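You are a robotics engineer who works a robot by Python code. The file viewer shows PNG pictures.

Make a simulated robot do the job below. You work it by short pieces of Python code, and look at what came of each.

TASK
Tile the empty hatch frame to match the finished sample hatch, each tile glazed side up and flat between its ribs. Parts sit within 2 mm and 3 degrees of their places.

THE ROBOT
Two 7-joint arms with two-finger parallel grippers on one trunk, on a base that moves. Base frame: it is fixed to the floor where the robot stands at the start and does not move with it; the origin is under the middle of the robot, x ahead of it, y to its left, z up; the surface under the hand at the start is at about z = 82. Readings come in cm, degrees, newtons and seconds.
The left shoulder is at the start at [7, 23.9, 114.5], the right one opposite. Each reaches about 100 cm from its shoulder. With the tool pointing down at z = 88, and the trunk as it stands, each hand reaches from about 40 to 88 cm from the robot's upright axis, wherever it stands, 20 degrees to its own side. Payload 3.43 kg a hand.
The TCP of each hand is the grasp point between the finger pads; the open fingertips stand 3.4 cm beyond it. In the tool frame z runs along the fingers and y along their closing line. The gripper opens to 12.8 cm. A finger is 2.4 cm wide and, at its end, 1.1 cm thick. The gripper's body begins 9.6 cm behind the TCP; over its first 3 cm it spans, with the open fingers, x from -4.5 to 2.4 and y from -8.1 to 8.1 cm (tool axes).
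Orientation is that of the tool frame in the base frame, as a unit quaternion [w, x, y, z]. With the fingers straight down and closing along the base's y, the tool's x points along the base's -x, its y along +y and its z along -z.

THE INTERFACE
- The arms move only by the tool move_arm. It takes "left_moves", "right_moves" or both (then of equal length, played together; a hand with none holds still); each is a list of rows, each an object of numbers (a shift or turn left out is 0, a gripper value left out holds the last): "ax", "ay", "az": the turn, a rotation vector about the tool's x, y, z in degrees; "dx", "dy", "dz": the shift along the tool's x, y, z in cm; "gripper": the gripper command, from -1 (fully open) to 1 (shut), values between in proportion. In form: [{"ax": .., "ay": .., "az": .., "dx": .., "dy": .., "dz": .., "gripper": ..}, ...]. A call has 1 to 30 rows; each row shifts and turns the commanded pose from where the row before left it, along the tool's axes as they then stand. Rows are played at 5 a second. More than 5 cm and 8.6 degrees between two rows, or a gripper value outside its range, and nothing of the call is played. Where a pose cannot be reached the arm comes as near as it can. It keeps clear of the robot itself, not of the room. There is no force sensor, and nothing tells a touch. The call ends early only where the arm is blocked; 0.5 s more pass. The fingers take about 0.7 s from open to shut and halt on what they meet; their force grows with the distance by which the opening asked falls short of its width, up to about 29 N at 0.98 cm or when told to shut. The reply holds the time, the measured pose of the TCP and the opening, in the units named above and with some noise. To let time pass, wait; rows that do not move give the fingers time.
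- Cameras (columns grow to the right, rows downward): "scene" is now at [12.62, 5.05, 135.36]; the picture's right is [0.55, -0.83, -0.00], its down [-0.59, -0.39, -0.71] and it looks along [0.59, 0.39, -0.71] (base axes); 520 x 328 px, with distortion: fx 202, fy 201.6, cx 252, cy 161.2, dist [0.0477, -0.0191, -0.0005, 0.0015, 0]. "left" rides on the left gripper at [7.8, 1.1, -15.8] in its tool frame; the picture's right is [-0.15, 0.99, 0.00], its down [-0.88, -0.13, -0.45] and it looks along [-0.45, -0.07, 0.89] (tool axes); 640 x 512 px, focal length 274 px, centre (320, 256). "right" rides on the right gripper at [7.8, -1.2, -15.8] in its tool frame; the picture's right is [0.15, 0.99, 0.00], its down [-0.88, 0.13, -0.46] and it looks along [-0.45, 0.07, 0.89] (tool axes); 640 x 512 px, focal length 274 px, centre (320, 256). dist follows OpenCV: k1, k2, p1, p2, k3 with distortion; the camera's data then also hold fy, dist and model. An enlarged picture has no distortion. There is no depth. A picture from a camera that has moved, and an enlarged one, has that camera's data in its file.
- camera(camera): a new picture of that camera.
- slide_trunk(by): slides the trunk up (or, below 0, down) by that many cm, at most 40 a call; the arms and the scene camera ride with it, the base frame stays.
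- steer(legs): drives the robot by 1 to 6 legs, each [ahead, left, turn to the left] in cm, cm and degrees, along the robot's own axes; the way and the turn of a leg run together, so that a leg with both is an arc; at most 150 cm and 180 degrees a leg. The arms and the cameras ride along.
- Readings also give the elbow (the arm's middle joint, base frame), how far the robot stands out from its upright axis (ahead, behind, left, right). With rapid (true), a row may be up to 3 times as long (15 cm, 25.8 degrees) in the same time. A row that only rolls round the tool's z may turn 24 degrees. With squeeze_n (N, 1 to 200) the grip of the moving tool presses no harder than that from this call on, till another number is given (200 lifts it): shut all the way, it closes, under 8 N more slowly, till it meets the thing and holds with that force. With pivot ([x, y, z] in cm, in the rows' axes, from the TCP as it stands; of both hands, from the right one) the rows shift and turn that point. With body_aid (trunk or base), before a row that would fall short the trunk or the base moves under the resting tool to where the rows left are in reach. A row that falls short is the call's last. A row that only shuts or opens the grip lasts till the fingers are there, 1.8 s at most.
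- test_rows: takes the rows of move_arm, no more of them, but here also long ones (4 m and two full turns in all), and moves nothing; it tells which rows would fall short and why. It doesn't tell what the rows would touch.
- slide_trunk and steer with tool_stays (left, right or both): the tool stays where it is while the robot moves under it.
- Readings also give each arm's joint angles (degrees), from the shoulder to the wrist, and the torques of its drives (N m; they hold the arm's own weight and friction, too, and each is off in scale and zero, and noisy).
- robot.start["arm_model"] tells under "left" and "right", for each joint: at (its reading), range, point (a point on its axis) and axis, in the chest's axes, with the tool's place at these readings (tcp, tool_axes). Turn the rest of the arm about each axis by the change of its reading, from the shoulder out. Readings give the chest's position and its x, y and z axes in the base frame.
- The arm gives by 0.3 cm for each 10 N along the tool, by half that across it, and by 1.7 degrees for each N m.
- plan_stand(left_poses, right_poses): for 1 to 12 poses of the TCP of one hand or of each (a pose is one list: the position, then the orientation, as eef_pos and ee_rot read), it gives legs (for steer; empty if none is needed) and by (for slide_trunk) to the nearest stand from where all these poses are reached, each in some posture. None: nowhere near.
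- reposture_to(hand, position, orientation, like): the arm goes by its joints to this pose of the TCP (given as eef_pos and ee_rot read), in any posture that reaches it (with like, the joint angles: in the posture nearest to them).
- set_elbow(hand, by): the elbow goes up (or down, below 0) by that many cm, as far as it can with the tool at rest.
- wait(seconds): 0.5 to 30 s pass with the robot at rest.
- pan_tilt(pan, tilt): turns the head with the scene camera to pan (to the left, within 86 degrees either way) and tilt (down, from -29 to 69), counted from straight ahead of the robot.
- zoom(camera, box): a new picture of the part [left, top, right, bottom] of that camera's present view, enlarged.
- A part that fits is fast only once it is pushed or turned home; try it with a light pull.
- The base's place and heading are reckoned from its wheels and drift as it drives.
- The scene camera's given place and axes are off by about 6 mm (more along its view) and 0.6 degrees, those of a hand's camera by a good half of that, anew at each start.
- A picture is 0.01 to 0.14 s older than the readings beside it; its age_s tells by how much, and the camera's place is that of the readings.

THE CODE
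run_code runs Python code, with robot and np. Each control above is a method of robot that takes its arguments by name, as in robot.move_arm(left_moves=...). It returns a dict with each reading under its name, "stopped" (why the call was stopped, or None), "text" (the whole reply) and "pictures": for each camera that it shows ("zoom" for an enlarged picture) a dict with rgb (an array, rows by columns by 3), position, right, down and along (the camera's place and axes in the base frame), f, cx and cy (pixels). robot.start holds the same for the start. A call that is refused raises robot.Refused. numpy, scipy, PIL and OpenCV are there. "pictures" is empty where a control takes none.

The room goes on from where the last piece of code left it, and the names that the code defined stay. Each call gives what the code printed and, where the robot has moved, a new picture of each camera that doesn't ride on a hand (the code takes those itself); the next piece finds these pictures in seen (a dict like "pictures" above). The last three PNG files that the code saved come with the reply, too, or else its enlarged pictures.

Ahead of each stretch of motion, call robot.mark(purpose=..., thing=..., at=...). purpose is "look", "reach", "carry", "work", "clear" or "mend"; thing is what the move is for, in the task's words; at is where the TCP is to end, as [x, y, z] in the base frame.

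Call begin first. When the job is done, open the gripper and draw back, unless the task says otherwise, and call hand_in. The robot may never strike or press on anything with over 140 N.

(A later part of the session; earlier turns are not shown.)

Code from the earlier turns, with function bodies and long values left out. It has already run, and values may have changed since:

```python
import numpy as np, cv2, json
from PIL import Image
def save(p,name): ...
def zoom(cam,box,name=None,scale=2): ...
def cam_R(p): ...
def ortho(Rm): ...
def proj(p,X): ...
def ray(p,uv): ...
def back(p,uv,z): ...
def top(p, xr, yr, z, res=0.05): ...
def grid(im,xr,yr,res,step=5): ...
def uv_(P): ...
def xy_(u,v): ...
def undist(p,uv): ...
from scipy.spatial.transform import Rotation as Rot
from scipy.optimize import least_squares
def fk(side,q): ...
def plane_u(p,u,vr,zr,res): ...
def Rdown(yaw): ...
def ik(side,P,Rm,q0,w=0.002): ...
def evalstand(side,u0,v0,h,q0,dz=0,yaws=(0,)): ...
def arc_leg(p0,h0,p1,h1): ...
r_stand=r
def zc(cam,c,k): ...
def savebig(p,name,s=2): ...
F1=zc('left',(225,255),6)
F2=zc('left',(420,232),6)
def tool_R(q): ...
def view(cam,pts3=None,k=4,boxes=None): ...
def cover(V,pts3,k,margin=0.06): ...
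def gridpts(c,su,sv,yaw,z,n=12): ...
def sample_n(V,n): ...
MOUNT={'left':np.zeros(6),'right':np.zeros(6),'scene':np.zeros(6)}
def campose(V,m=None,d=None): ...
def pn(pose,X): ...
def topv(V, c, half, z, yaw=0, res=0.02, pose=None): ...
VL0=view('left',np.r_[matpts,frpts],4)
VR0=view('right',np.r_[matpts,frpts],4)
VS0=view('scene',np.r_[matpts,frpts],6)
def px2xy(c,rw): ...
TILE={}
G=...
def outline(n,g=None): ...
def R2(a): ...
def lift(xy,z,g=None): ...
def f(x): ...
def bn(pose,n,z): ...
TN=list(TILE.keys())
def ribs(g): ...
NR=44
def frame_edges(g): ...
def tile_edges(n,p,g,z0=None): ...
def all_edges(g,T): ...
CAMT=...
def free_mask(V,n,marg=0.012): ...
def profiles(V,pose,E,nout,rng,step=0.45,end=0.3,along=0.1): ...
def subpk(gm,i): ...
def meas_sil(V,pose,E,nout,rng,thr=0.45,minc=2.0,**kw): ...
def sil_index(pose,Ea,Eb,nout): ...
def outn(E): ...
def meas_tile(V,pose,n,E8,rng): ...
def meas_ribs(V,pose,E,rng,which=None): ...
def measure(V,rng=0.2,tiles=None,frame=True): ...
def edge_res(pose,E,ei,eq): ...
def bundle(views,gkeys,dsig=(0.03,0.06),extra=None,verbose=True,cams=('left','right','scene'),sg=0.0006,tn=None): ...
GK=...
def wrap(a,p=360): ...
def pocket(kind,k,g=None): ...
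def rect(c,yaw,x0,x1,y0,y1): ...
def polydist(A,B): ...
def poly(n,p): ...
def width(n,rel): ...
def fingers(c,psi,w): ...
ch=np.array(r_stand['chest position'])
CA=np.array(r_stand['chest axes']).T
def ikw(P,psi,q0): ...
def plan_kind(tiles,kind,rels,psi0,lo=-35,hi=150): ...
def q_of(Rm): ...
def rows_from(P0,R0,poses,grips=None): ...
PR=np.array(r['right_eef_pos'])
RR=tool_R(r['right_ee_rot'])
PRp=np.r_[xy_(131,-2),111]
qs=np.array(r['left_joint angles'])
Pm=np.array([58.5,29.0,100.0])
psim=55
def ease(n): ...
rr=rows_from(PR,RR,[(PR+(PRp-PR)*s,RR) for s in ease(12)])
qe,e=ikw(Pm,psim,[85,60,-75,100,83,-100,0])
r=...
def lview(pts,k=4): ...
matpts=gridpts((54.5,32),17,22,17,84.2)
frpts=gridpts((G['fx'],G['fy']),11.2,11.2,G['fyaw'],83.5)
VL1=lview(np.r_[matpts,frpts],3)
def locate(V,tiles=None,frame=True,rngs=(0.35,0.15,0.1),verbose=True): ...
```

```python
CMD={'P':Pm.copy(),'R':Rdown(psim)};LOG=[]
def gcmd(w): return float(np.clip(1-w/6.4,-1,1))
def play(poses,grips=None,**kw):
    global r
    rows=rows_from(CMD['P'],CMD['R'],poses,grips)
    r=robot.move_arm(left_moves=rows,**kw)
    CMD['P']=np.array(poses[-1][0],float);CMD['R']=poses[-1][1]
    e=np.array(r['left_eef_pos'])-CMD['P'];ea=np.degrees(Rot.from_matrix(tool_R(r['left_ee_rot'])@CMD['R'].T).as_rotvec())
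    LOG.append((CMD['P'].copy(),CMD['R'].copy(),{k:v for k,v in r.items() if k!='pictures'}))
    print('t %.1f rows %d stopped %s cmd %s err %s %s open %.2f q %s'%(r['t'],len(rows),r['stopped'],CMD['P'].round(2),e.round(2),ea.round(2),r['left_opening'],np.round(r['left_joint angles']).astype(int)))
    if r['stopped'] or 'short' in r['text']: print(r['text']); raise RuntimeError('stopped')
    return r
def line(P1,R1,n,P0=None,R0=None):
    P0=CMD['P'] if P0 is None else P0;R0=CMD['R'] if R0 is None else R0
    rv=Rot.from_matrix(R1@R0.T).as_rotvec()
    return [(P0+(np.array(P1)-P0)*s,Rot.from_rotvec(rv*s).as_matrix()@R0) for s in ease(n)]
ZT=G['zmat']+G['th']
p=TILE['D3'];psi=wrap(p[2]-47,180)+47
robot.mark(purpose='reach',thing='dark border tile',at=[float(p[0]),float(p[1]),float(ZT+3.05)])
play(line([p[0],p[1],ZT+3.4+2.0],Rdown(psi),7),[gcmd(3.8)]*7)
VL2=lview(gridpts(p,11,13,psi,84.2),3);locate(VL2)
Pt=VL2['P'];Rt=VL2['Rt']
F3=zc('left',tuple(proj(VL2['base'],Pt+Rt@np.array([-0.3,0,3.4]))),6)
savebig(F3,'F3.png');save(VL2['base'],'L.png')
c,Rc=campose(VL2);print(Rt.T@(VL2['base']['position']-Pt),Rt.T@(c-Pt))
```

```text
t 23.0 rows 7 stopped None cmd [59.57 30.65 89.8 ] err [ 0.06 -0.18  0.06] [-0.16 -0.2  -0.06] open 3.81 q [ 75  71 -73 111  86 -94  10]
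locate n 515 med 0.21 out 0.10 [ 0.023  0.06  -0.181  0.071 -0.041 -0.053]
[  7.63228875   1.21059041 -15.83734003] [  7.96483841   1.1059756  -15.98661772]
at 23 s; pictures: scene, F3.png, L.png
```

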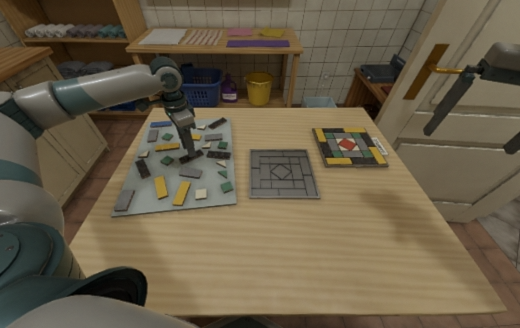

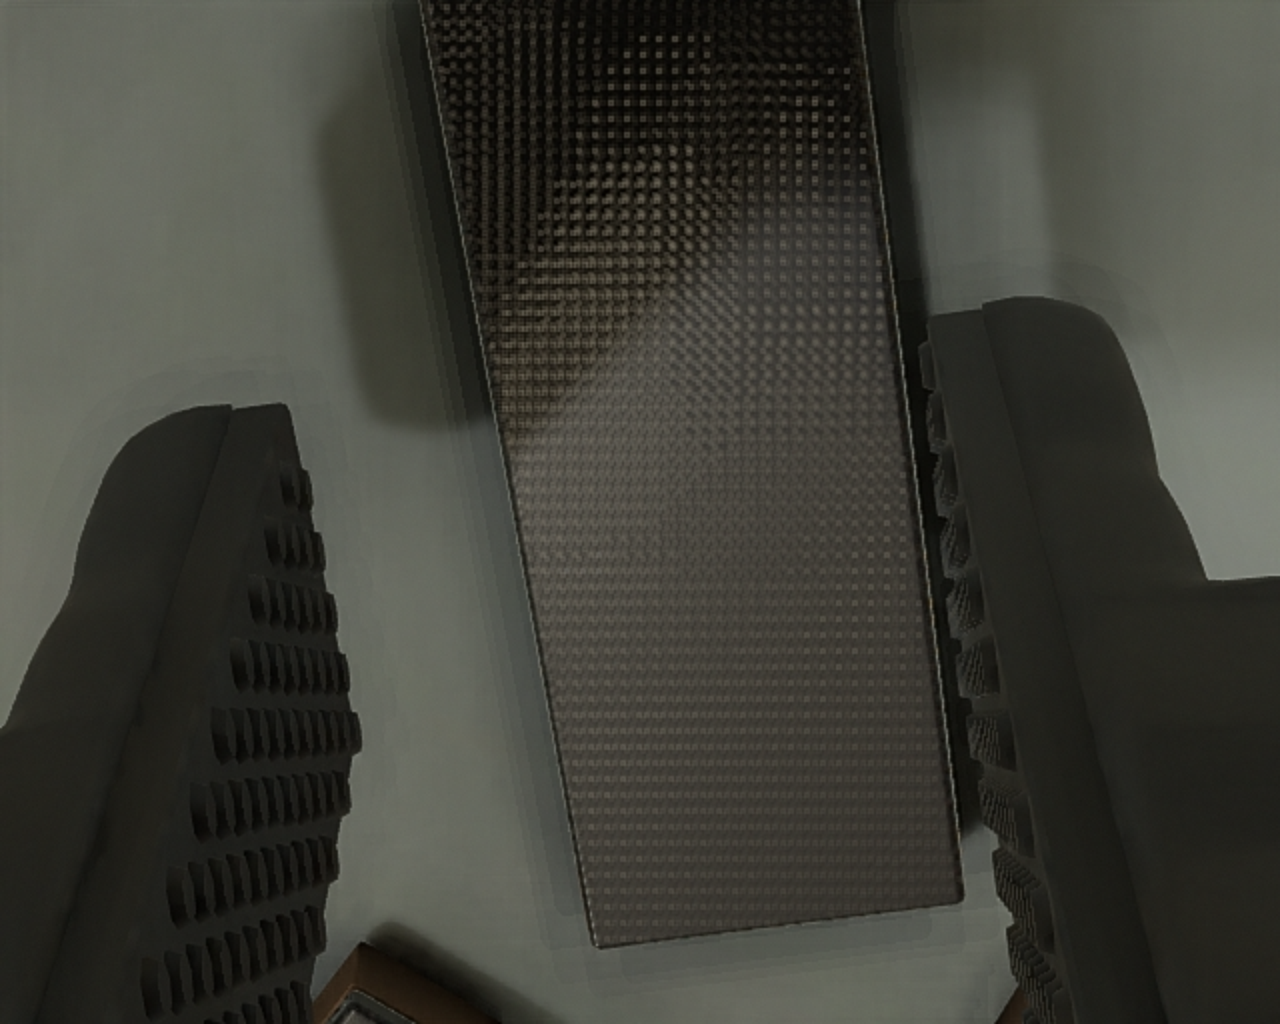

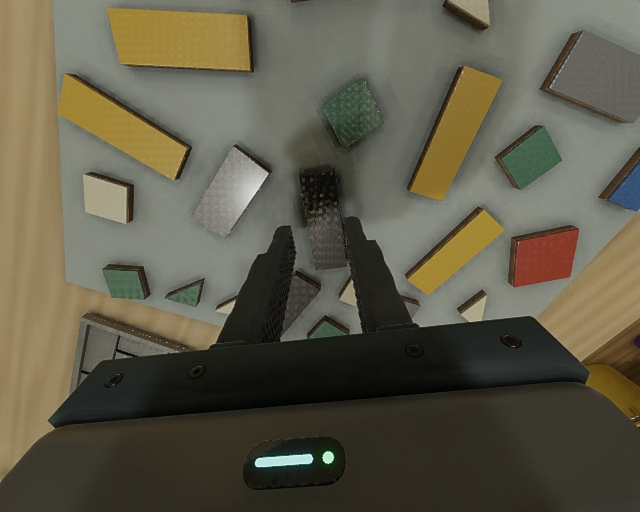

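```python
def crop(p,c,half=30,s=10,gam=0.6):
    a=np.asarray(p['rgb']).astype(np.uint8);x0,y0=int(c[0])-half,int(c[1])-half
    b=cv2.resize(a[y0:y0+2*half,x0:x0+2*half],None,fx=s,fy=s,interpolation=cv2.INTER_CUBIC)
    b=np.clip((b/255.)**gam*300,0,255).astype(np.uint8)
    for v in range((x0//10+1)*10,x0+2*half,10): cv2.line(b,((v-x0)*s,0),((v-x0)*s,8),(255,0,0),1);cv2.putText(b,str(v),((v-x0)*s-12,22),0,0.4,(255,0,0),1)
    for v in range((y0//10+1)*10,y0+2*half,10): cv2.line(b,(0,(v-y0)*s),(8,(v-y0)*s),(255,0,0),1);cv2.putText(b,str(v),(10,(v-y0)*s+4),0,0.4,(255,0,0),1)
    return b
Image.fromarray(np.vstack([np.hstack([crop(F1,(345,135)),crop(F2,(250,130))]),np.hstack([crop(F3,(130,210)),crop(F3,(480,165))])])).save('c.png')
```

```text
at 23 s; pictures: c.png
```

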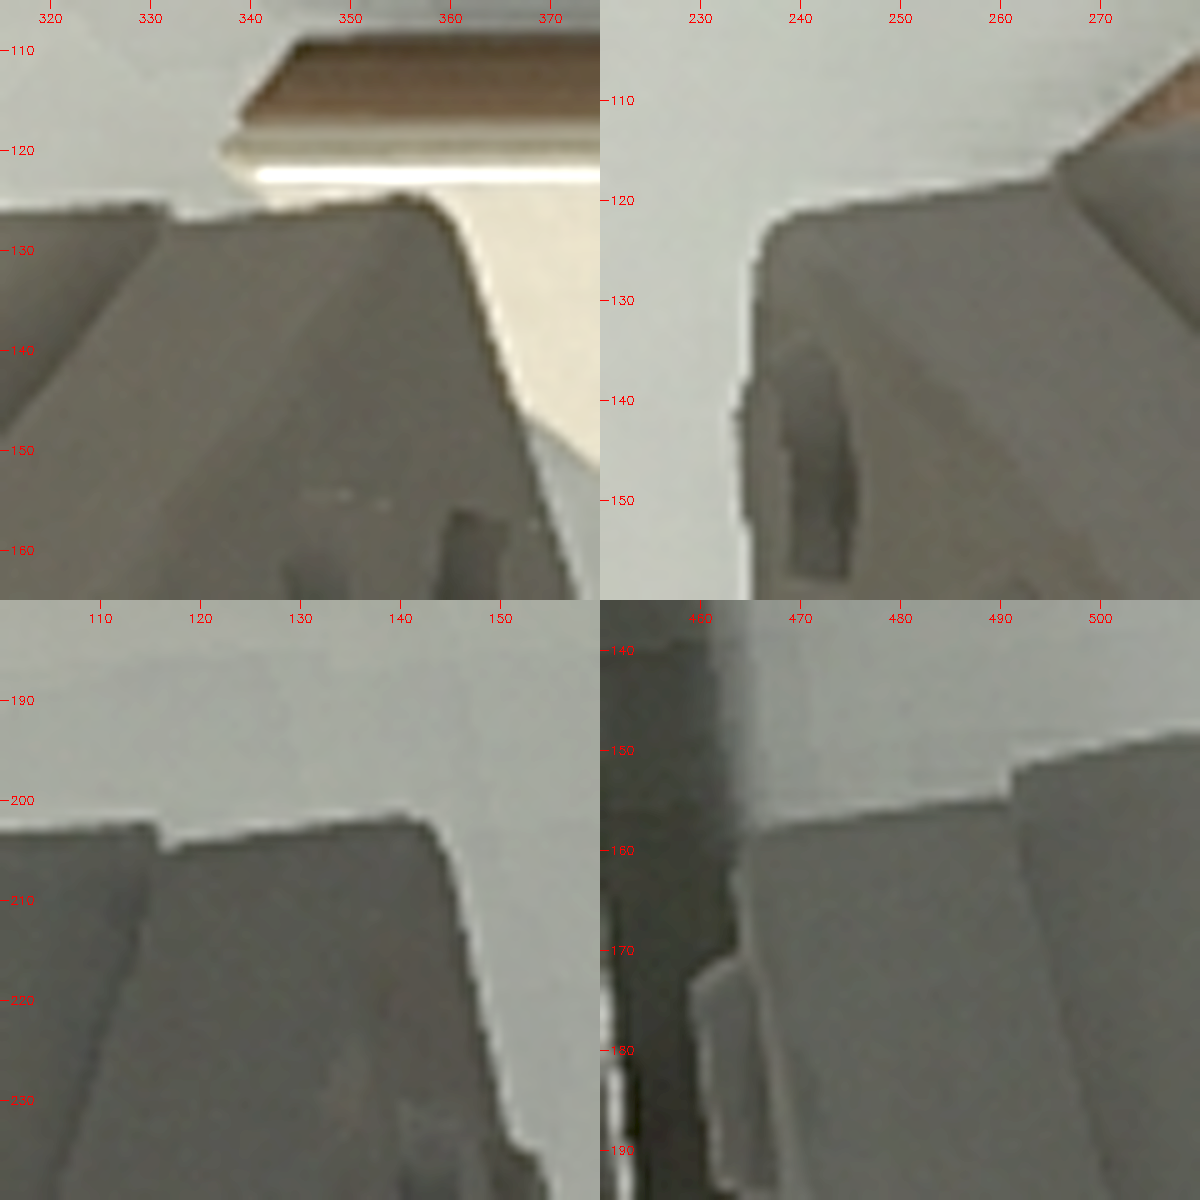

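```python
def nn(p,uv): return np.array([(uv[0]-p['cx'])/p['f'],(uv[1]-p['cy'])/p['f']])
featA=[(nn(F1,(331.7,125.3)),-1,12.81),(nn(F2,(265.5,116.0)),1,12.81),(nn(F3,(115.6,202.2)),-1,3.81),(nn(F3,(491.0,151.8)),1,3.81)]
featB=[(nn(F1,(358.8,124.2)),-1,12.81),(nn(F2,(236.0,121.8)),1,12.81),(nn(F3,(143.5,201.0)),-1,3.81),(nn(F3,(463.5,158.3)),1,3.81)]
bundle([VL0,VR0,VS0,VL1,VL2],GK,dsig=(0.05,0.05))
for V in (VL0,VR0,VS0,VL1,VL2): measure(V,0.1)
bundle([VL0,VR0,VS0,VL1,VL2],GK,dsig=(0.05,0.05))
c0,Rn=np.array([7.8,1.1,-15.8]),ortho(CAMT['left'][1]);m=MOUNT['left']
cT=c0+Rn@m[:3];RT=Rn@Rot.from_rotvec(np.radians(m[3:])).as_matrix();print(cT)
for ft in (featA,featB):
    def f(x):
        yv=np.array([x[4],1,x[5]]);yv/=np.linalg.norm(yv)
        return np.concatenate([(pn((cT,RT),x[:3]+yv*s*(w/2+x[3]))-n)*1644 for n,s,w in ft])
    s=least_squares(f,[1.2,0,3.4,0.3,0,0]);print(s.x.round(3),np.degrees(s.x[4:]).round(2),s.fun.round(1))
```

```text
zmat=83.155(0.262) th=0.936(0.008) YL=8.532(0.026) YW=2.849(0.009) GL=7.036(0.023) GW=3.230(0.011) NL=3.248(0.011) RL=4.878(0.017) TH=2.194(0.010) fx=92.576(0.157) fy=30.528(0.166) fyaw=10.886(0.212) fz=82.774(0.262) h1=3.689(0.012) h2=7.277(0.022) s=1.595(0.010) h4=11.038(0.034) rw=0.158(0.005) rh=0.294(0.014) rimh=0.593(0.020) dh=3.690(0.014) tx=-0.000(0.001) ty=-0.001(0.001) ztab=82.021(0.263)
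left [-0.113 -0.314 -0.102 -0.011 -0.236 -0.171]
right [-0.219  0.212  0.248 -0.149  0.28   0.157]
scene [ 0.455 -0.31  -0.921 -0.105  0.951  0.382]
left 1040 med mrad 0.11 out 0.03 [ 0.011  0.015 -0.005 -0.024  0.011 -0.012]
right 1091 med mrad 0.09 out 0.02 [-0.004  0.004  0.005 -0.003  0.006  0.003]
scene 1203 med mrad 0.10 out 0.01 [ 0.003 -0.002 -0.003 -0.001  0.007  0.003]
left 763 med mrad 0.18 out 0.05 [-0.023 -0.034  0.043 -0.002 -0.     0.036]
left 515 med mrad 0.13 out 0.08 [ 0.01   0.013 -0.041  0.025 -0.016 -0.028]
zmat=83.153(0.262) th=0.936(0.008) YL=8.532(0.026) YW=2.849(0.009) GL=7.036(0.023) GW=3.229(0.011) NL=3.248(0.011) RL=4.878(0.017) TH=2.194(0.010) fx=92.577(0.157) fy=30.529(0.166) fyaw=10.886(0.212) fz=82.772(0.262) h1=3.689(0.012) h2=7.277(0.022) s=1.594(0.010) h4=11.038(0.034) rw=0.158(0.005) rh=0.295(0.014) rimh=0.592(0.020) dh=3.690(0.014) tx=-0.000(0.001) ty=-0.001(0.001) ztab=82.020(0.263)
left [-0.114 -0.314 -0.101 -0.009 -0.237 -0.172]
right [-0.217  0.213  0.248 -0.149  0.277  0.155]
scene [ 0.449 -0.308 -0.923 -0.104  0.956  0.381]
left 1043 med mrad 0.10 out 0.02 [ 0.01   0.015 -0.005 -0.024  0.011 -0.012]
right 1086 med mrad 0.08 out 0.02 [-0.004  0.004  0.005 -0.003  0.006  0.003]
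scene 1185 med mrad 0.10 out 0.00 [ 0.003 -0.002 -0.003 -0.001  0.007  0.003]
left 766 med mrad 0.17 out 0.04 [-0.022 -0.034  0.043 -0.001 -0.002  0.036]
left 517 med mrad 0.13 out 0.08 [ 0.009  0.013 -0.04   0.026 -0.014 -0.027]
[  8.13823538   1.03548644 -15.74693733]
[ 1.358e+00 -2.850e-01  3.335e+00  4.180e-01 -4.000e-03 -3.000e-03] [-0.25 -0.16] [-0.  -0.3 -0.  -0.4  0.   0.2  0.1  0.5]
[ 1.321 -0.283  3.351  0.077 -0.005  0.   ] [-0.27  0.02] [-0.  -0.1 -0.  -0.1  0.   0.2  0.   0. ]
at 23 s; pictures: none, as the robot has not moved
```

```python
Cc=RT.T@(s.x[:3]-cT);yv=np.array([-0.0045,1,-0.001]);Yc=RT.T@(yv/np.linalg.norm(yv))
def mountT(m): return c0+Rn@m[:3],Rn@Rot.from_rotvec(np.radians(m[3:])).as_matrix()
def extra(g,m):
    c,Rm=mountT(m['left']);y=Rm@Yc
    return np.r_[(c+Rm@Cc-[1.19,0,3.37])/[0.05,0.04,0.04],y[0]/0.001,y[2]/0.003]
VIEWS=[VL0,VR0,VS0,VL1,VL2]
bundle(VIEWS,GK,dsig=(0.05,0.05),extra=extra)
def set_FT():
    global FT
    c,Rm=mountT(MOUNT['left']);off=c+Rm@Cc-[1.19,0,3.37]
    FT=(c-off,Rm)     # camera in the finger frame
    CAMT['left']=(c0-off,Rn)
set_FT();print(FT[0])
def tcp_of(V):
    c,Rc=campose(V);Rt=Rc@FT[1].T;return c-Rt@FT[0],Rt
def yaw_of(Rt): return np.degrees(np.arctan2(-Rt[0,1],Rt[1,1]))
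def tilt_of(Rt): return np.degrees(Rot.from_matrix(Rt@Rdown(yaw_of(Rt)).T).as_rotvec())[:2]
for V in (VL0,VL1,VL2):
    P,Rt=tcp_of(V);print(P.round(3),(P-V['P']).round(3),round(yaw_of(Rt),2),round(yaw_of(V['Rt']),2),tilt_of(Rt).round(2),tilt_of(V['Rt']).round(2))
print(CMD['P'],yaw_of(CMD['R']),TILE['D3'],G['zmat']+G['th'])
# side view check from the scene camera
Sv=view('scene',np.r_[gridpts(TILE['D3'],8,8,0,84),frpts],6);locate(Sv,tiles=['G2','Y1','N9','N2','T9','T1','D2','Y2'])
P,Rt=tcp_of(VL2);tip=P+Rt@[0,0,3.4]
Z=zc('scene',tuple(proj(Sv['base'],tip+[-1.5,0,-0.8])),8)
def draw(p,pose,segs,s=2,col=(255,0,0),im=None,gam=0.7):
    if im is None:
        im=cv2.resize(np.asarray(p['rgb']).astype(np.uint8),None,fx=s,fy=s,interpolation=cv2.INTER_CUBIC);im=np.clip((im/255.)**gam*255,0,255).astype(np.uint8)
    for a,b in segs:
        u=(pn(pose,np.array([a,b]))*p['f']+[p['cx'],p['cy']])*s-0.5
        if np.abs(u).max()<1e5: cv2.line(im,tuple((u[0]*16).astype(int).tolist()),tuple((u[1]*16).astype(int).tolist()),col,1,cv2.LINE_AA,4)
    return im
def tipsegs(P,Rt,w):
    o=[]
    for sg in (1,-1):
        c=[P+Rt@np.array([x,sg*(w/2+y),3.4]) for x,y in ((-1.2,0),(1.2,0),(1.2,1.1),(-1.2,1.1))]
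        o+=[(c[i],c[(i+1)%4]) for i in range(4)]
    return o
Image.fromarray(draw(Z,campose(Sv),tipsegs(P,Rt,3.81)+list(tile_edges('D3',TILE['D3'],G)[:4]))).save('c.png')
```

```text
zmat=83.082(0.103) th=0.937(0.008) YL=8.550(0.023) YW=2.855(0.008) GL=7.050(0.021) GW=3.236(0.010) NL=3.255(0.010) RL=4.889(0.016) TH=2.198(0.009) fx=92.490(0.116) fy=30.917(0.072) fyaw=11.112(0.066) fz=82.703(0.105) h1=3.697(0.011) h2=7.293(0.020) s=1.598(0.010) h4=11.061(0.031) rw=0.158(0.005) rh=0.295(0.014) rimh=0.593(0.020) dh=3.698(0.013) tx=0.001(0.001) ty=-0.001(0.001) ztab=81.948(0.107)
left [ 0.139 -0.29  -0.058 -0.08  -0.141 -0.384]
right [-0.098  0.522  0.369 -0.189  0.336 -0.064]
scene [ 0.546 -0.489 -0.778 -0.076  0.844  0.179]
left 1043 med mrad 0.10 out 0.02 [-0.033  0.053 -0.    -0.031 -0.011 -0.016]
right 1086 med mrad 0.08 out 0.02 [-0.002  0.011  0.008 -0.004  0.007 -0.001]
scene 1185 med mrad 0.10 out 0.00 [ 0.004 -0.003 -0.002 -0.001  0.006  0.001]
left 766 med mrad 0.18 out 0.05 [-0.02  -0.047  0.034  0.003 -0.003  0.042]
left 517 med mrad 0.13 out 0.08 [ 0.022 -0.032 -0.044  0.034 -0.007 -0.017]
[  8.0348804    1.2984173  -15.71934609]
[ 54.073  24.599 113.663] [ 0.143 -0.011  0.133] 76.77 76.77 [-0.16 -0.17] [-0.18 -0.14]
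[ 58.526  29.03  100.138] [0.076 0.14  0.088] 55.11 55.18 [-0.3  -0.41] [-0.25 -0.26]
[59.636 30.604 89.926] [0.006 0.134 0.066] 47.16 47.18 [-0.23 -0.29] [-0.16 -0.2 ]
[59.56838989 30.6527512  89.79871083] 47.23722434138197 [  59.42889955   30.96866467 -132.51748699] 84.01949062008651
locate n 608 med 0.11 out 0.01 [ 0.054 -0.086 -0.005 -0.064 -0.035  0.003]
at 23 s; pictures: c.png
```

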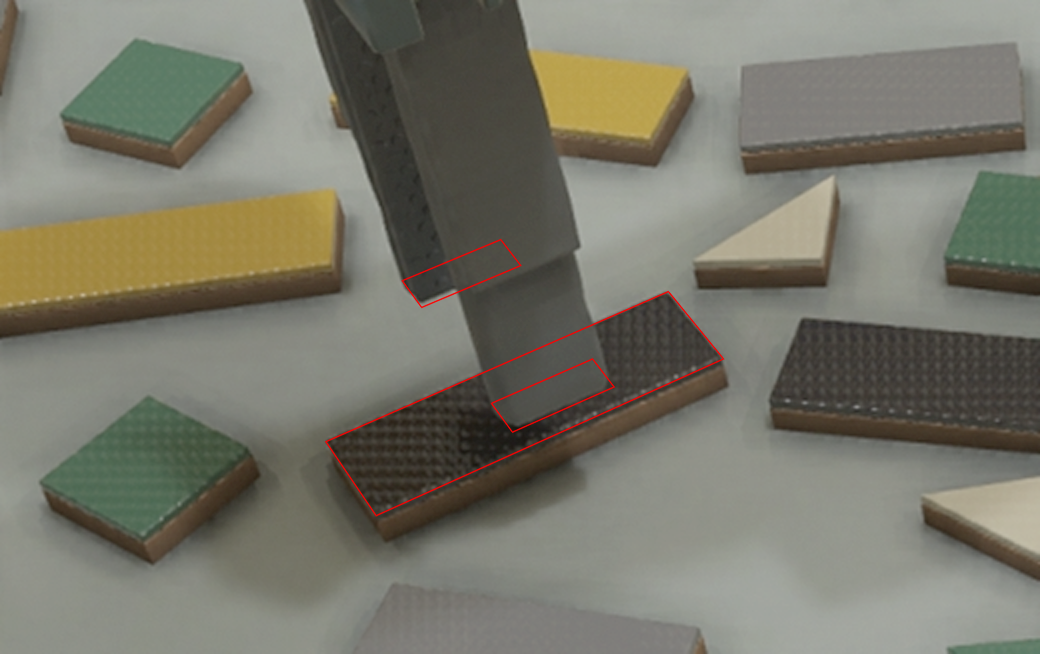

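```python
OFF={'P':np.zeros(3),'R':np.eye(3)}
def upd_off(V):
    P,Rt=tcp_of(V);V['tcp']=(P,Rt);V['cmd']=(CMD['P'].copy(),CMD['R'].copy())
    OFF['P']=P-CMD['P'];OFF['R']=Rt@CMD['R'].T
    print(' tcp',P.round(3),'yaw %.2f'%yaw_of(Rt),'tilt',tilt_of(Rt).round(2),'| off',OFF['P'].round(3),np.degrees(Rot.from_matrix(OFF['R']).as_rotvec()).round(2))
def tocmd(P,Rm): return np.array(P,float)-OFF['P'],OFF['R'].T@Rm
def descend(P,Rm,n=4):
    Pc,Rc=tocmd(P,Rm);P0,R0=CMD['P'],CMD['R'];rv=Rot.from_matrix(Rc@R0.T).as_rotvec();o=[]
    for i,s in enumerate(ease(n)):
        l=min(1,(i+1)/max(1,n//2));l=l*l*(3-2*l)
        o.append((np.r_[P0[:2]+(Pc[:2]-P0[:2])*l,P0[2]+(Pc[2]-P0[2])*s],Rot.from_rotvec(rv*l).as_matrix()@R0))
    return o
def meas_held(V,n,H0,rngs=(0.25,0.1,0.06),prior=(0.3,0.3,0.06,0.6,0.6,3.0),verbose=True):
    """H: pose of the tile's top centre in the finger frame: x,y,z, and turns (deg) about x,y,z; tile frame has z up"""
    def edges(H):
        Rh,ph=heldT(H,V['tcp'])
        o=outline(n);e=np.stack([o,np.roll(o,-1,0)],1)
        if len(o)==3: e=np.concatenate([e,e[:1]])
        E=np.concatenate([np.concatenate([e,np.full(e.shape[:2]+(1,),z)],-1) for z in (0,-G['th'])])
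        return E@Rh.T+ph
    pose=campose(V);H=np.array(H0,float)
    for rng in rngs:
        E=edges(H);o=[]
        for i in range(3 if n[0]=='T' else 4):
            no=outn(E[i]);j=i+4*sil_index(pose,E[i],E[i+4],no)
            o+=[(j,q) for q in meas_sil(V,pose,E[j],no,rng,step=0.2,end=0.15,along=0.06,thr=0.6,minc=1.0)]
        ei=np.array([a for a,_ in o],int);eq=np.array([b for _,b in o])
        f=lambda h:np.r_[edge_res(pose,edges(h),ei,eq)/0.0008,(h-H0)/prior]
        H=least_squares(f,H,loss='cauchy',f_scale=0.7+rng*8).x
    a=f(H)[:-6]*0.8
    if verbose: print(' held',H.round(3),'n',[int((abs(a[ei==j])<1.2).sum()) for j in range(8)],'med %.2f out %.2f'%(np.median(abs(a)),np.mean(abs(a)>1.2)))
    V['hE']=edges(H);V['hq']=eq
    return H
FLIP=np.diag([-1.,1,-1])
def heldT(H,tcp):
    P,Rt=tcp
    return Rt@Rot.from_rotvec(np.radians([H[3],H[4],0])).as_matrix()@FLIP@Rot.from_euler('z',H[5],degrees=True).as_matrix(),P+Rt@H[:3]
def H_from_world(p,ztop,tcp):
    P,Rt=tcp;up=Rt.T@np.array([0,0,-1.])
    return np.r_[Rt.T@(np.r_[p[:2],ztop]-P),np.degrees(-up[1]),np.degrees(up[0]),wrap(p[2]-yaw_of(Rt))]
def ztop_at(p): return lift(np.array(p[:2]),G['zmat']+G['th'])[2]
def tipzoom(V,k=6,c=(0,0,3.3)):
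    Z=zc('left',tuple(pn(FT,np.array(c,float))*V['base']['f']+[320,256]),k);V['zooms'].append(Z);return Z
def show(V,Z,name,extra_segs=()):
    im=draw(Z,campose(V),list(V.get('hE',[])[:4]),col=(255,0,0));im=draw(Z,campose(V),extra_segs,col=(0,255,255),im=im)
    Image.fromarray(im).save(name)
upd_off(VL2)
n='D3';p=TILE[n];psi=wrap(p[2]-47,180)+47;DEP=0.35
tgt=np.r_[p[:2],ztop_at(p)-DEP+3.4]
robot.mark(purpose='reach',thing='dark border tile',at=[float(v) for v in tgt])
ps=descend(tgt,Rdown(psi),4)
play(ps)
V=lview(gridpts(p,9,11,psi,84),3);locate(V);upd_off(V);VL3=V
print('target',tgt,psi,'depth',ztop_at(p)-(V['tcp'][0][2]-3.4))
Z=tipzoom(V,4);Image.fromarray(draw(Z,campose(V),tipsegs(*V['tcp'],3.81)+list(tile_edges(n,p,G)[:4]))).save('c.png')
```

```text
tcp [59.636 30.604 89.926] yaw 47.16 tilt [-0.23 -0.29] | off [ 0.068 -0.049  0.128] [-0.23 -0.29 -0.08]
t 24.1 rows 4 stopped None cmd [59.36 31.02 86.93] err [0.11 0.02 0.02] [-0.06 -0.1   0.08] open 3.81 q [ 72  70 -74 110  84 -91  10]
locate n 282 med 0.24 out 0.15 [-0.01  -0.137  0.034 -0.064 -0.115  0.017]
 tcp [59.438 31.008 87.072] yaw 47.64 tilt [0.16 0.18] | off [ 0.076 -0.01   0.141] [-0.07 -0.11  0.08]
target [59.42889955 30.96866467 87.05892709] 47.482513011164116 depth 0.33678146526699493
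at 24 s; pictures: scene, c.png
```

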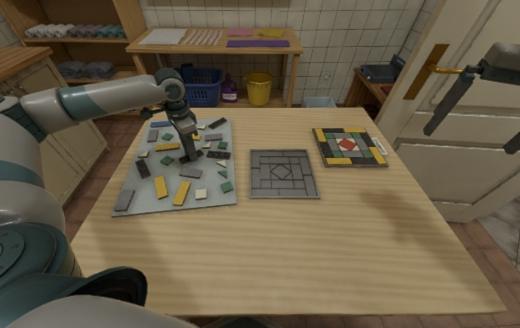

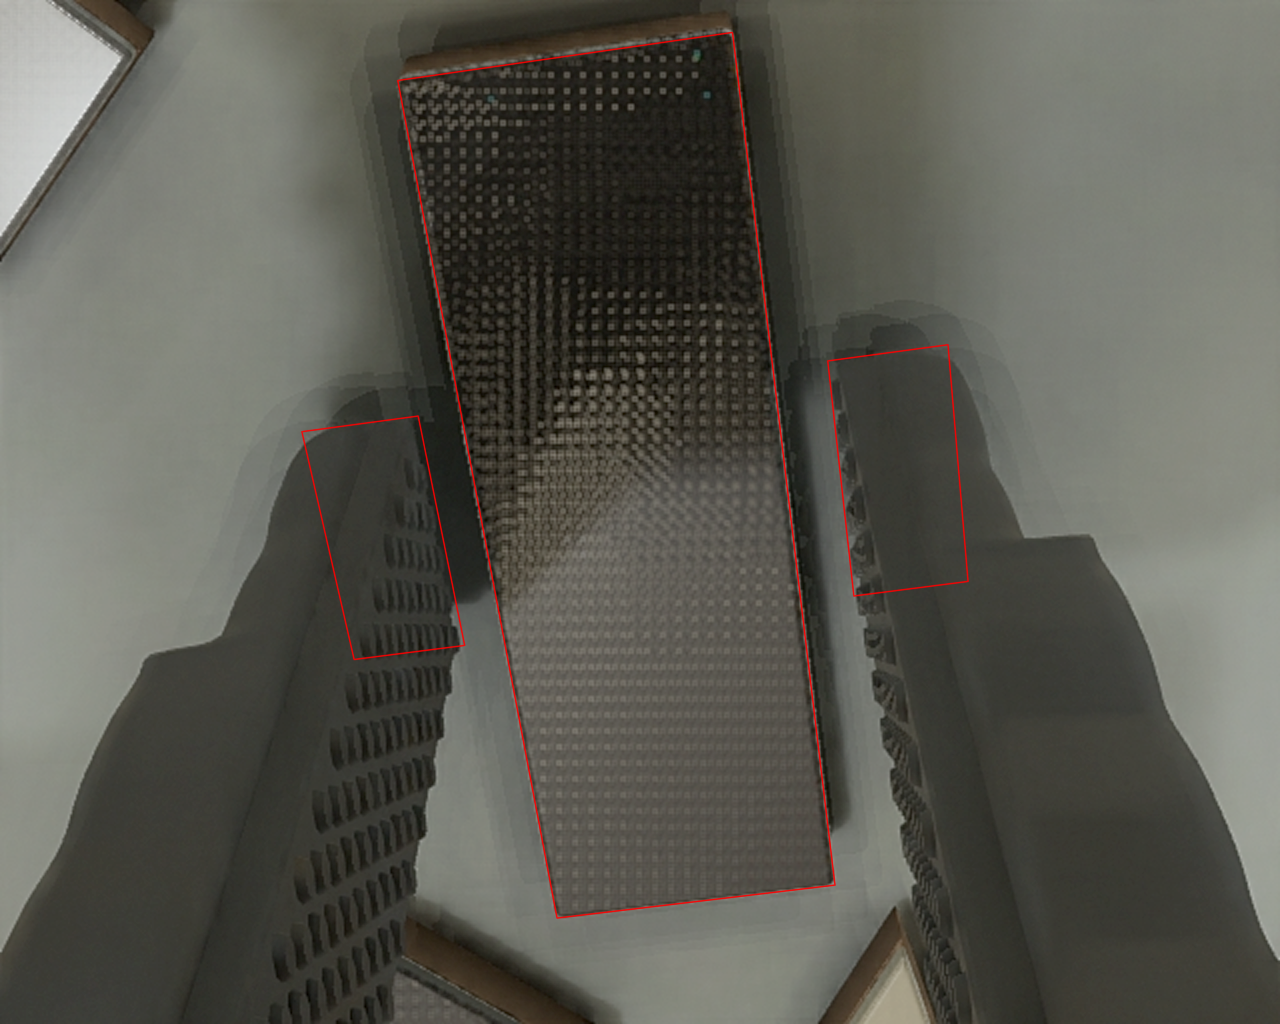

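```python
def grip(w=None,**kw):
    global r
    r=robot.move_arm(left_moves=[{'gripper':1.0 if w is None else gcmd(w)}],**kw)
    print('t %.1f grip open %.2f stopped %s'%(r['t'],r['left_opening'],r['stopped']))
grip(None,squeeze_n=10)
V=lview(gridpts(p,9,11,psi,84),3);locate(V,tiles=[m for m in TN if m!=n]);upd_off(V);Z=tipzoom(V,4);VL4=V
H0=H_from_world(p,ztop_at(p),V['tcp']);print(H0.round(3))
H=meas_held(V,n,H0);show(V,Z,'c.png')
```

```text
t 25.1 grip open 2.84 stopped None
locate n 240 med 0.17 out 0.15 [-0.022  0.056  0.036 -0.095  0.027 -0.001]
 tcp [59.421 31.043 87.092] yaw 47.65 tilt [-0.01  0.1 ] | off [0.06  0.026 0.16 ] [-0.23 -0.19  0.08]
[ 4.60000e-02 -6.00000e-02  3.08300e+00  7.20000e-02 -7.40000e-02
  1.79837e+02]
 held [-8.10000e-02  4.00000e-03  3.03800e+00  4.27000e-01  3.30600e+00
  1.79704e+02] n [12, 0, 22, 12, 0, 9, 0, 0] med 0.15 out 0.07
at 25 s; pictures: scene, c.png
```

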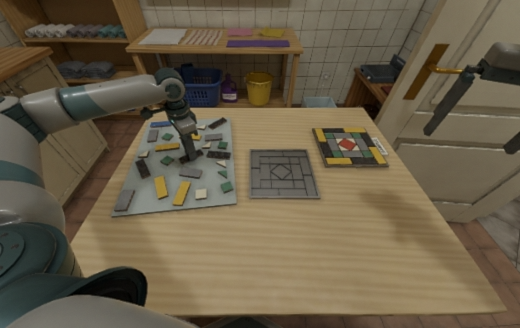

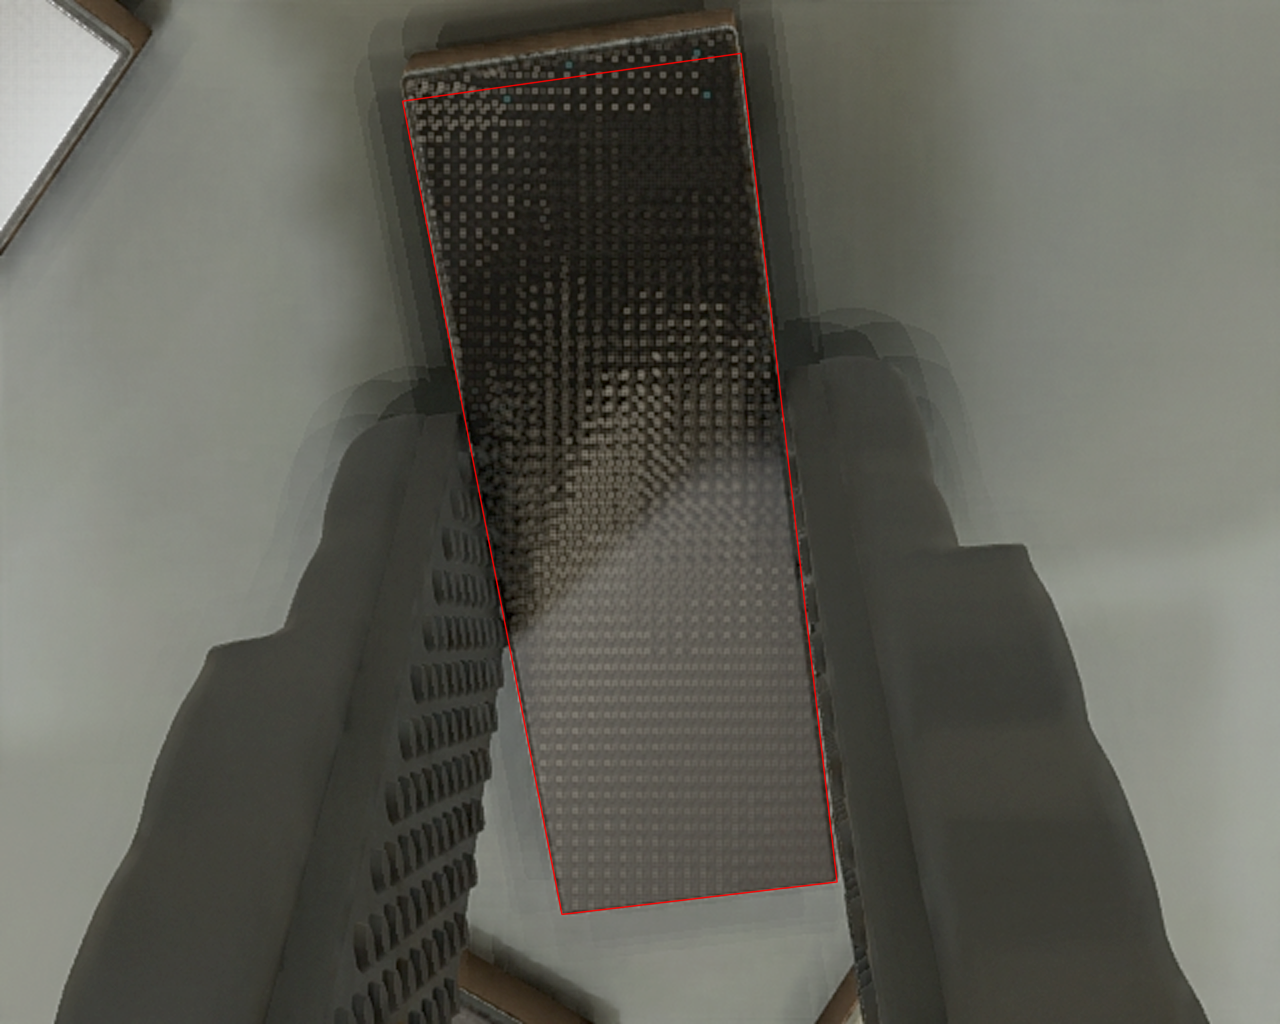

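```python
def rfit(fe,fp,x,cs):
    for c in cs:
        w=1/np.sqrt(1+(fe(x)/c)**2)
        x=least_squares(lambda z:np.r_[fe(z)*w*0.5,fp(z)],x,method='lm').x
    return x
def locate(V,tiles=None,frame=True,rngs=(0.25,0.1),verbose=True,d0=None):
    E=all_edges(G,TILE);V['d']=np.zeros(6) if d0 is None else d0.copy()
    for rng in rngs:
        measure(V,rng,tiles,frame)
        fe=lambda d:edge_res(campose(V,None,d),E,V['ei'],V['eq'])/0.0005
        V['d']=rfit(fe,lambda d:d/np.array([.08,.08,.08,.07,.07,.07]),V['d'],(8,3,1,1) if rng>0.15 else (2,1,1))
    a=fe(V['d'])*0.5
    if verbose: print(' locate n',len(a),'med %.2f out %.2f'%(np.median(abs(a)),np.mean(abs(a)>1.5)),V['d'].round(3))
np.set_printoptions(suppress=True,linewidth=160)
def held_edges(n,H,tcp):
    Rh,ph=heldT(H,tcp);o=outline(n);e=np.stack([o,np.roll(o,-1,0)],1)
    if len(o)==3: e=np.concatenate([e,e[:1]])
    return np.concatenate([np.concatenate([e,np.full(e.shape[:2]+(1,),z)],-1) for z in (0,-G['th'])])@Rh.T+ph
def meas_held(V,n,H0,rngs=(0.14,0.07,0.05),prior=(0.1,0.1,0.04,0.4,0.4,1.0),verbose=True):
    edges=lambda h:held_edges(n,h,V['tcp'])
    pose=campose(V);H=np.array(H0,float)
    for rng in rngs:
        E=edges(H);o=[]
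        for i in range(3 if n[0]=='T' else 4):
            no=outn(E[i]);j=i+4*sil_index(pose,E[i],E[i+4],no)
            o+=[(j,q) for q in meas_sil(V,pose,E[j],no,rng,step=0.2,end=0.15,along=0.08,thr=0.45,minc=0.8)]
        ei=np.array([a for a,_ in o],int);eq=np.array([b for _,b in o])
        fe=lambda h:edge_res(pose,edges(h),ei,eq)/0.0005
        H=rfit(fe,lambda h:(h-H0)/prior,H,(8,3,1,1) if rng>0.1 else (2,1,1))
    a=fe(H)*0.5
    if verbose: print(' held',H.round(3),'n',[int((abs(a[ei==j])<1.2).sum()) for j in range(8)],'med %.2f out %.2f'%(np.median(abs(a)),np.mean(abs(a)>1.2)))
    V['hE']=edges(H);V['hq']=eq
    return H
ONMAT=set(TN);ONMAT.discard('D3')
locate(VL3,ONMAT|{'D3'});locate(V,ONMAT);upd_off(V)
H0=H_from_world(p,ztop_at(p),V['tcp']);H0[1]=0
H=meas_held(V,n,H0)
def hop(P1,R1,zc_,up=1,down=1,vmax=4.4):
    """flowing transfer from the commanded pose: rise, travel at height zc_, sink to P1"""
    P0,R0=CMD['P'],CMD['R'];P1=np.array(P1,float)
    y0=yaw_of(R0);dy=wrap(yaw_of(R1)-y0) if abs(wrap(yaw_of(R1)-y0))<178 else yaw_of(R1)-y0
    dist=np.linalg.norm(P1[:2]-P0[:2])
    for N in range(4,30):
        v=np.minimum(np.minimum(np.arange(1,N+1)-0.5,np.arange(N,0,-1)-0.5)/2.6,1);v/=v.sum()
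        if v.max()*dist<=vmax and v.max()*abs(dy)<=8.2: break
    s=np.r_[np.zeros(up),np.cumsum(v),np.ones(down)];M=len(s);o=[]
    rest=Rot.from_matrix(R1@(Rot.from_euler('z',dy,degrees=True).as_matrix()@R0).T).as_rotvec()
    nu=min(up+3,M//2);nd=min(down+3,M-nu)
    for i in range(M):
        a=min(1,(i+1)/nu);b=min(1,(M-1-i)/nd)
        sm=lambda t:t*t*(3-2*t)
        z=P0[2]+(zc_-P0[2])*np.sin(a*np.pi/2) if i<nu else P1[2]+(zc_-P1[2])*sm(b)
        o.append((np.r_[P0[:2]+(P1[:2]-P0[:2])*s[i],z],Rot.from_rotvec(rest*s[i]).as_matrix()@Rot.from_euler('z',dy*s[i],degrees=True).as_matrix()@R0))
    return o
def tcp_for(H,pk,ztop,near):
    """finger pose that lays the held tile flat at pocket pk with its top at ztop"""
    Rh,ph=heldT(H,(np.zeros(3),np.eye(3)))
    Rt=Rot.from_euler('z',pk[2],degrees=True).as_matrix()@Rh.T
    return np.r_[pk[:2],ztop]-Rt@ph,Rt
def pocket_for(n,k,H,psi_b):
    pk=pocket(n[0],k);sym={'T':360,'N':90,'R':90}.get(n[0],180)
    pk[2]=psi_b+H[5]+wrap(pk[2]-psi_b-H[5],sym);return pk
def zfloor(p): return lift(np.array(p[:2]),G['fz'])[2]
k=1;psi_b=10.9;pk=pocket_for(n,k,H,psi_b)
Pt,Rt=tcp_for(H,pk,zfloor(pk)+G['th']+1.4,psi_b);print(pk,Pt,yaw_of(Rt))
ps=hop(*tocmd(Pt,Rt),91.0)
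print(np.array([np.r_[a,yaw_of(b)] for a,b in ps]).round(1))
robot.mark(purpose='carry',thing='dark border tile',at=[float(v) for v in Pt-[0,0,1.35]])
play(ps)
frpts=gridpts((G['fx'],G['fy']),11.2,11.2,G['fyaw'],83.2)
V=lview(frpts,3);locate(V,ONMAT,rngs=(0.35,0.15,0.1));upd_off(V);Z=tipzoom(V,4);VL5=V
H=meas_held(V,n,H);show(V,Z,'c.png',frame_edges(G)[:NR]);save(V['base'],'L.png')
```

```text
locate n 283 med 0.23 out 0.14 [-0.018 -0.127  0.032 -0.034 -0.095  0.013]
 locate n 240 med 0.17 out 0.14 [-0.021  0.064  0.036 -0.073  0.025 -0.007]
 tcp [59.421 31.045 87.092] yaw 47.65 tilt [-0.02  0.12] | off [0.06  0.027 0.161] [-0.25 -0.18  0.09]
 held [  0.104   0.013   3.024   0.178  -0.124 180.043] n [13, 0, 23, 12, 0, 9, 0, 0] med 0.69 out 0.07
[ 87.98255504  39.09213463 191.11177166] [88.09512186 39.09127624 88.0653329 ] 11.068480754231025
[[59.4 31.  88.5 47.6]
 [60.1 31.2 89.8 46.6]
 [62.3 31.8 90.7 43.8]
 [66.  32.9 91.  39.1]
 [69.9 34.  91.  34.2]
 [73.7 35.  91.  29.3]
 [77.5 36.1 91.  24.4]
 [81.4 37.2 91.  19.5]
 [85.1 38.2 90.5 14.8]
 [87.3 38.9 89.5 11.9]
 [88.  39.1 88.4 11. ]
 [88.  39.1 87.9 11. ]]
t 28.6 rows 12 stopped None cmd [88.03 39.06 87.9 ] err [-0.04 -0.07  0.06] [ 0.03 -0.06  0.04] open 2.83 q [ 80  33 -78  89  80 -97 -11]
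Traceback (most recent call last):
  File "code18", line 104, in measure
    b=NF+8*t;o+=[(b+j,q) for j,q in meas_tile(V,pose,n,E[b:b+8],rng)]
                                    ~~~~~~~~~^^^^^^^^^^^^^^^^^^^^^^^
  File "code18", line 77, in meas_tile
    o+=[(j,q) for q in meas_sil(V,pose,E8[j],no,rng)]
                       ~~~~~~~~^^^^^^^^^^^^^^^^^^^^^
  File "code18", line 61, in meas_sil
    n0,nr,off,pr,ok,dep=profiles(V,pose,E,nout,rng,**kw);out=[]
                        ~~~~~~~~^^^^^^^^^^^^^^^^^^^^^^^^
  File "code18", line 55, in profiles
    ok=(ff.min((1,2))>400)&free_mask(V,n0)
        ~~~~~~^^^^^^^
ValueError: zero-size array to reduction operation minimum which has no identity
at 29 s; pictures: scene, 119_zoom.png, 120_zoom.png, 121_zoom.png
```

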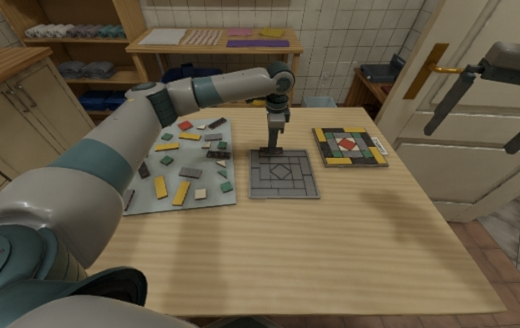

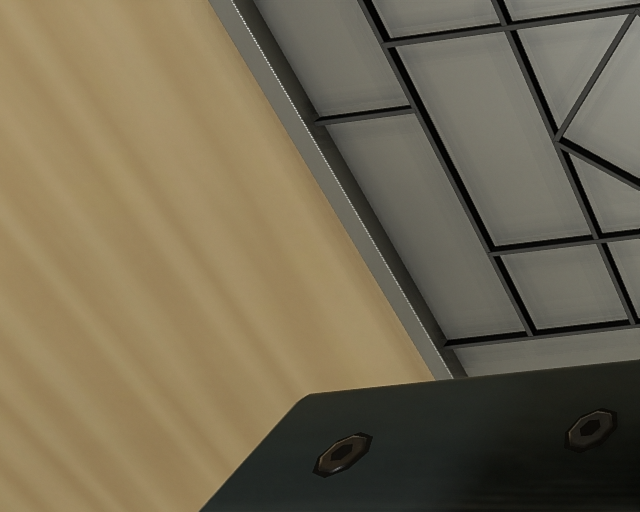

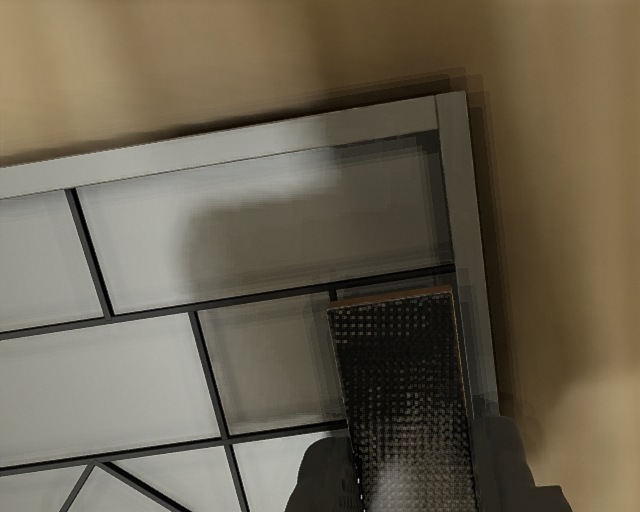

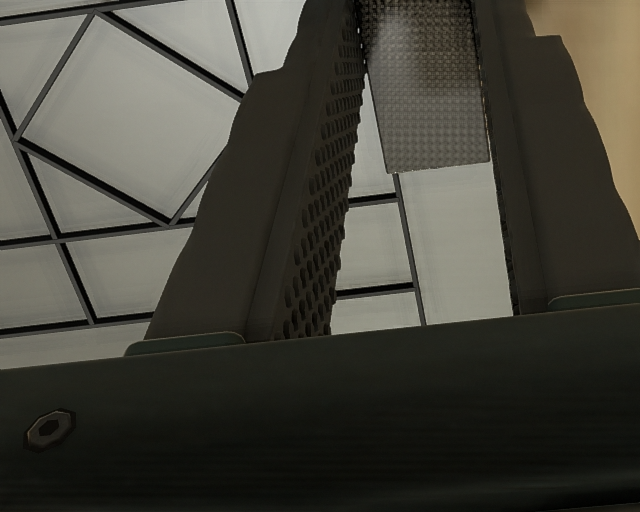

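```python
_profiles=profiles
def profiles(V,pose,E,nout,rng,**kw):
    c=(E-pose[0])@pose[1]
    if c[:,2].min()<8 or np.abs(c[:,:2]/c[:,2:]).min(0).max()>1.3:
        return np.zeros((0,2)),np.array([1.,0]),np.arange(9)*1e-3,np.zeros((0,9,3)),np.zeros(0,bool),20.
    n0,nr,off,pr,ok,dep=_profiles(V,pose,E,nout,rng,**kw)
    for hull in V.get('masks',[]):
        ok&=np.array([cv2.pointPolygonTest(hull,(float(a*1000),float(b*1000)),True)<-16 for a,b in n0],bool)
    return n0,nr,off,pr,ok,dep
def hull_of(pose,E): return cv2.convexHull((pn(pose,E.reshape(-1,3))*1000).astype(np.float32))
def held_mask(n,H): return hull_of(FT,held_edges(n,H,(np.zeros(3),np.eye(3))))
V['masks']=[held_mask(n,H)]
locate(V,[],rngs=(0.35,0.15,0.1));upd_off(V);Z=tipzoom(V,4);VL5=V
V['masks']=[]
H1=meas_held(V,n,H)
def show(V,Z,name,extra_segs=(),pts=True):
    im=draw(Z,campose(V),list(V.get('hE',[])[:4]),col=(255,0,0));im=draw(Z,campose(V),extra_segs,col=(0,255,255),im=im)
    if pts:
        for key,col in (('hq',(255,255,0)),('eq',(0,255,0))):
            for q in V.get(key,[]):
                u=(q*Z['f']+[Z['cx'],Z['cy']])*2;cv2.circle(im,(int(u[0]),int(u[1])),2,col,-1)
    Image.fromarray(im).save(name)
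show(V,Z,'c.png',frame_edges(G)[:NR]);save(V['base'],'L.png');savebig(Z,'d.png')
```

```text
locate n 319 med 0.12 out 0.05 [-0.023  0.111 -0.081 -0.067 -0.087 -0.024]
 tcp [88.044 38.975 88.152] yaw 10.97 tilt [0.24 0.23] | off [ 0.009 -0.089  0.248] [-0.16 -0.1  -0.01]
 held [  0.08    0.009   3.008   0.281   0.287 179.999] n [13, 0, 23, 11, 0, 7, 0, 0] med 0.54 out 0.11
at 29 s; pictures: c.png, L.png, d.png
```

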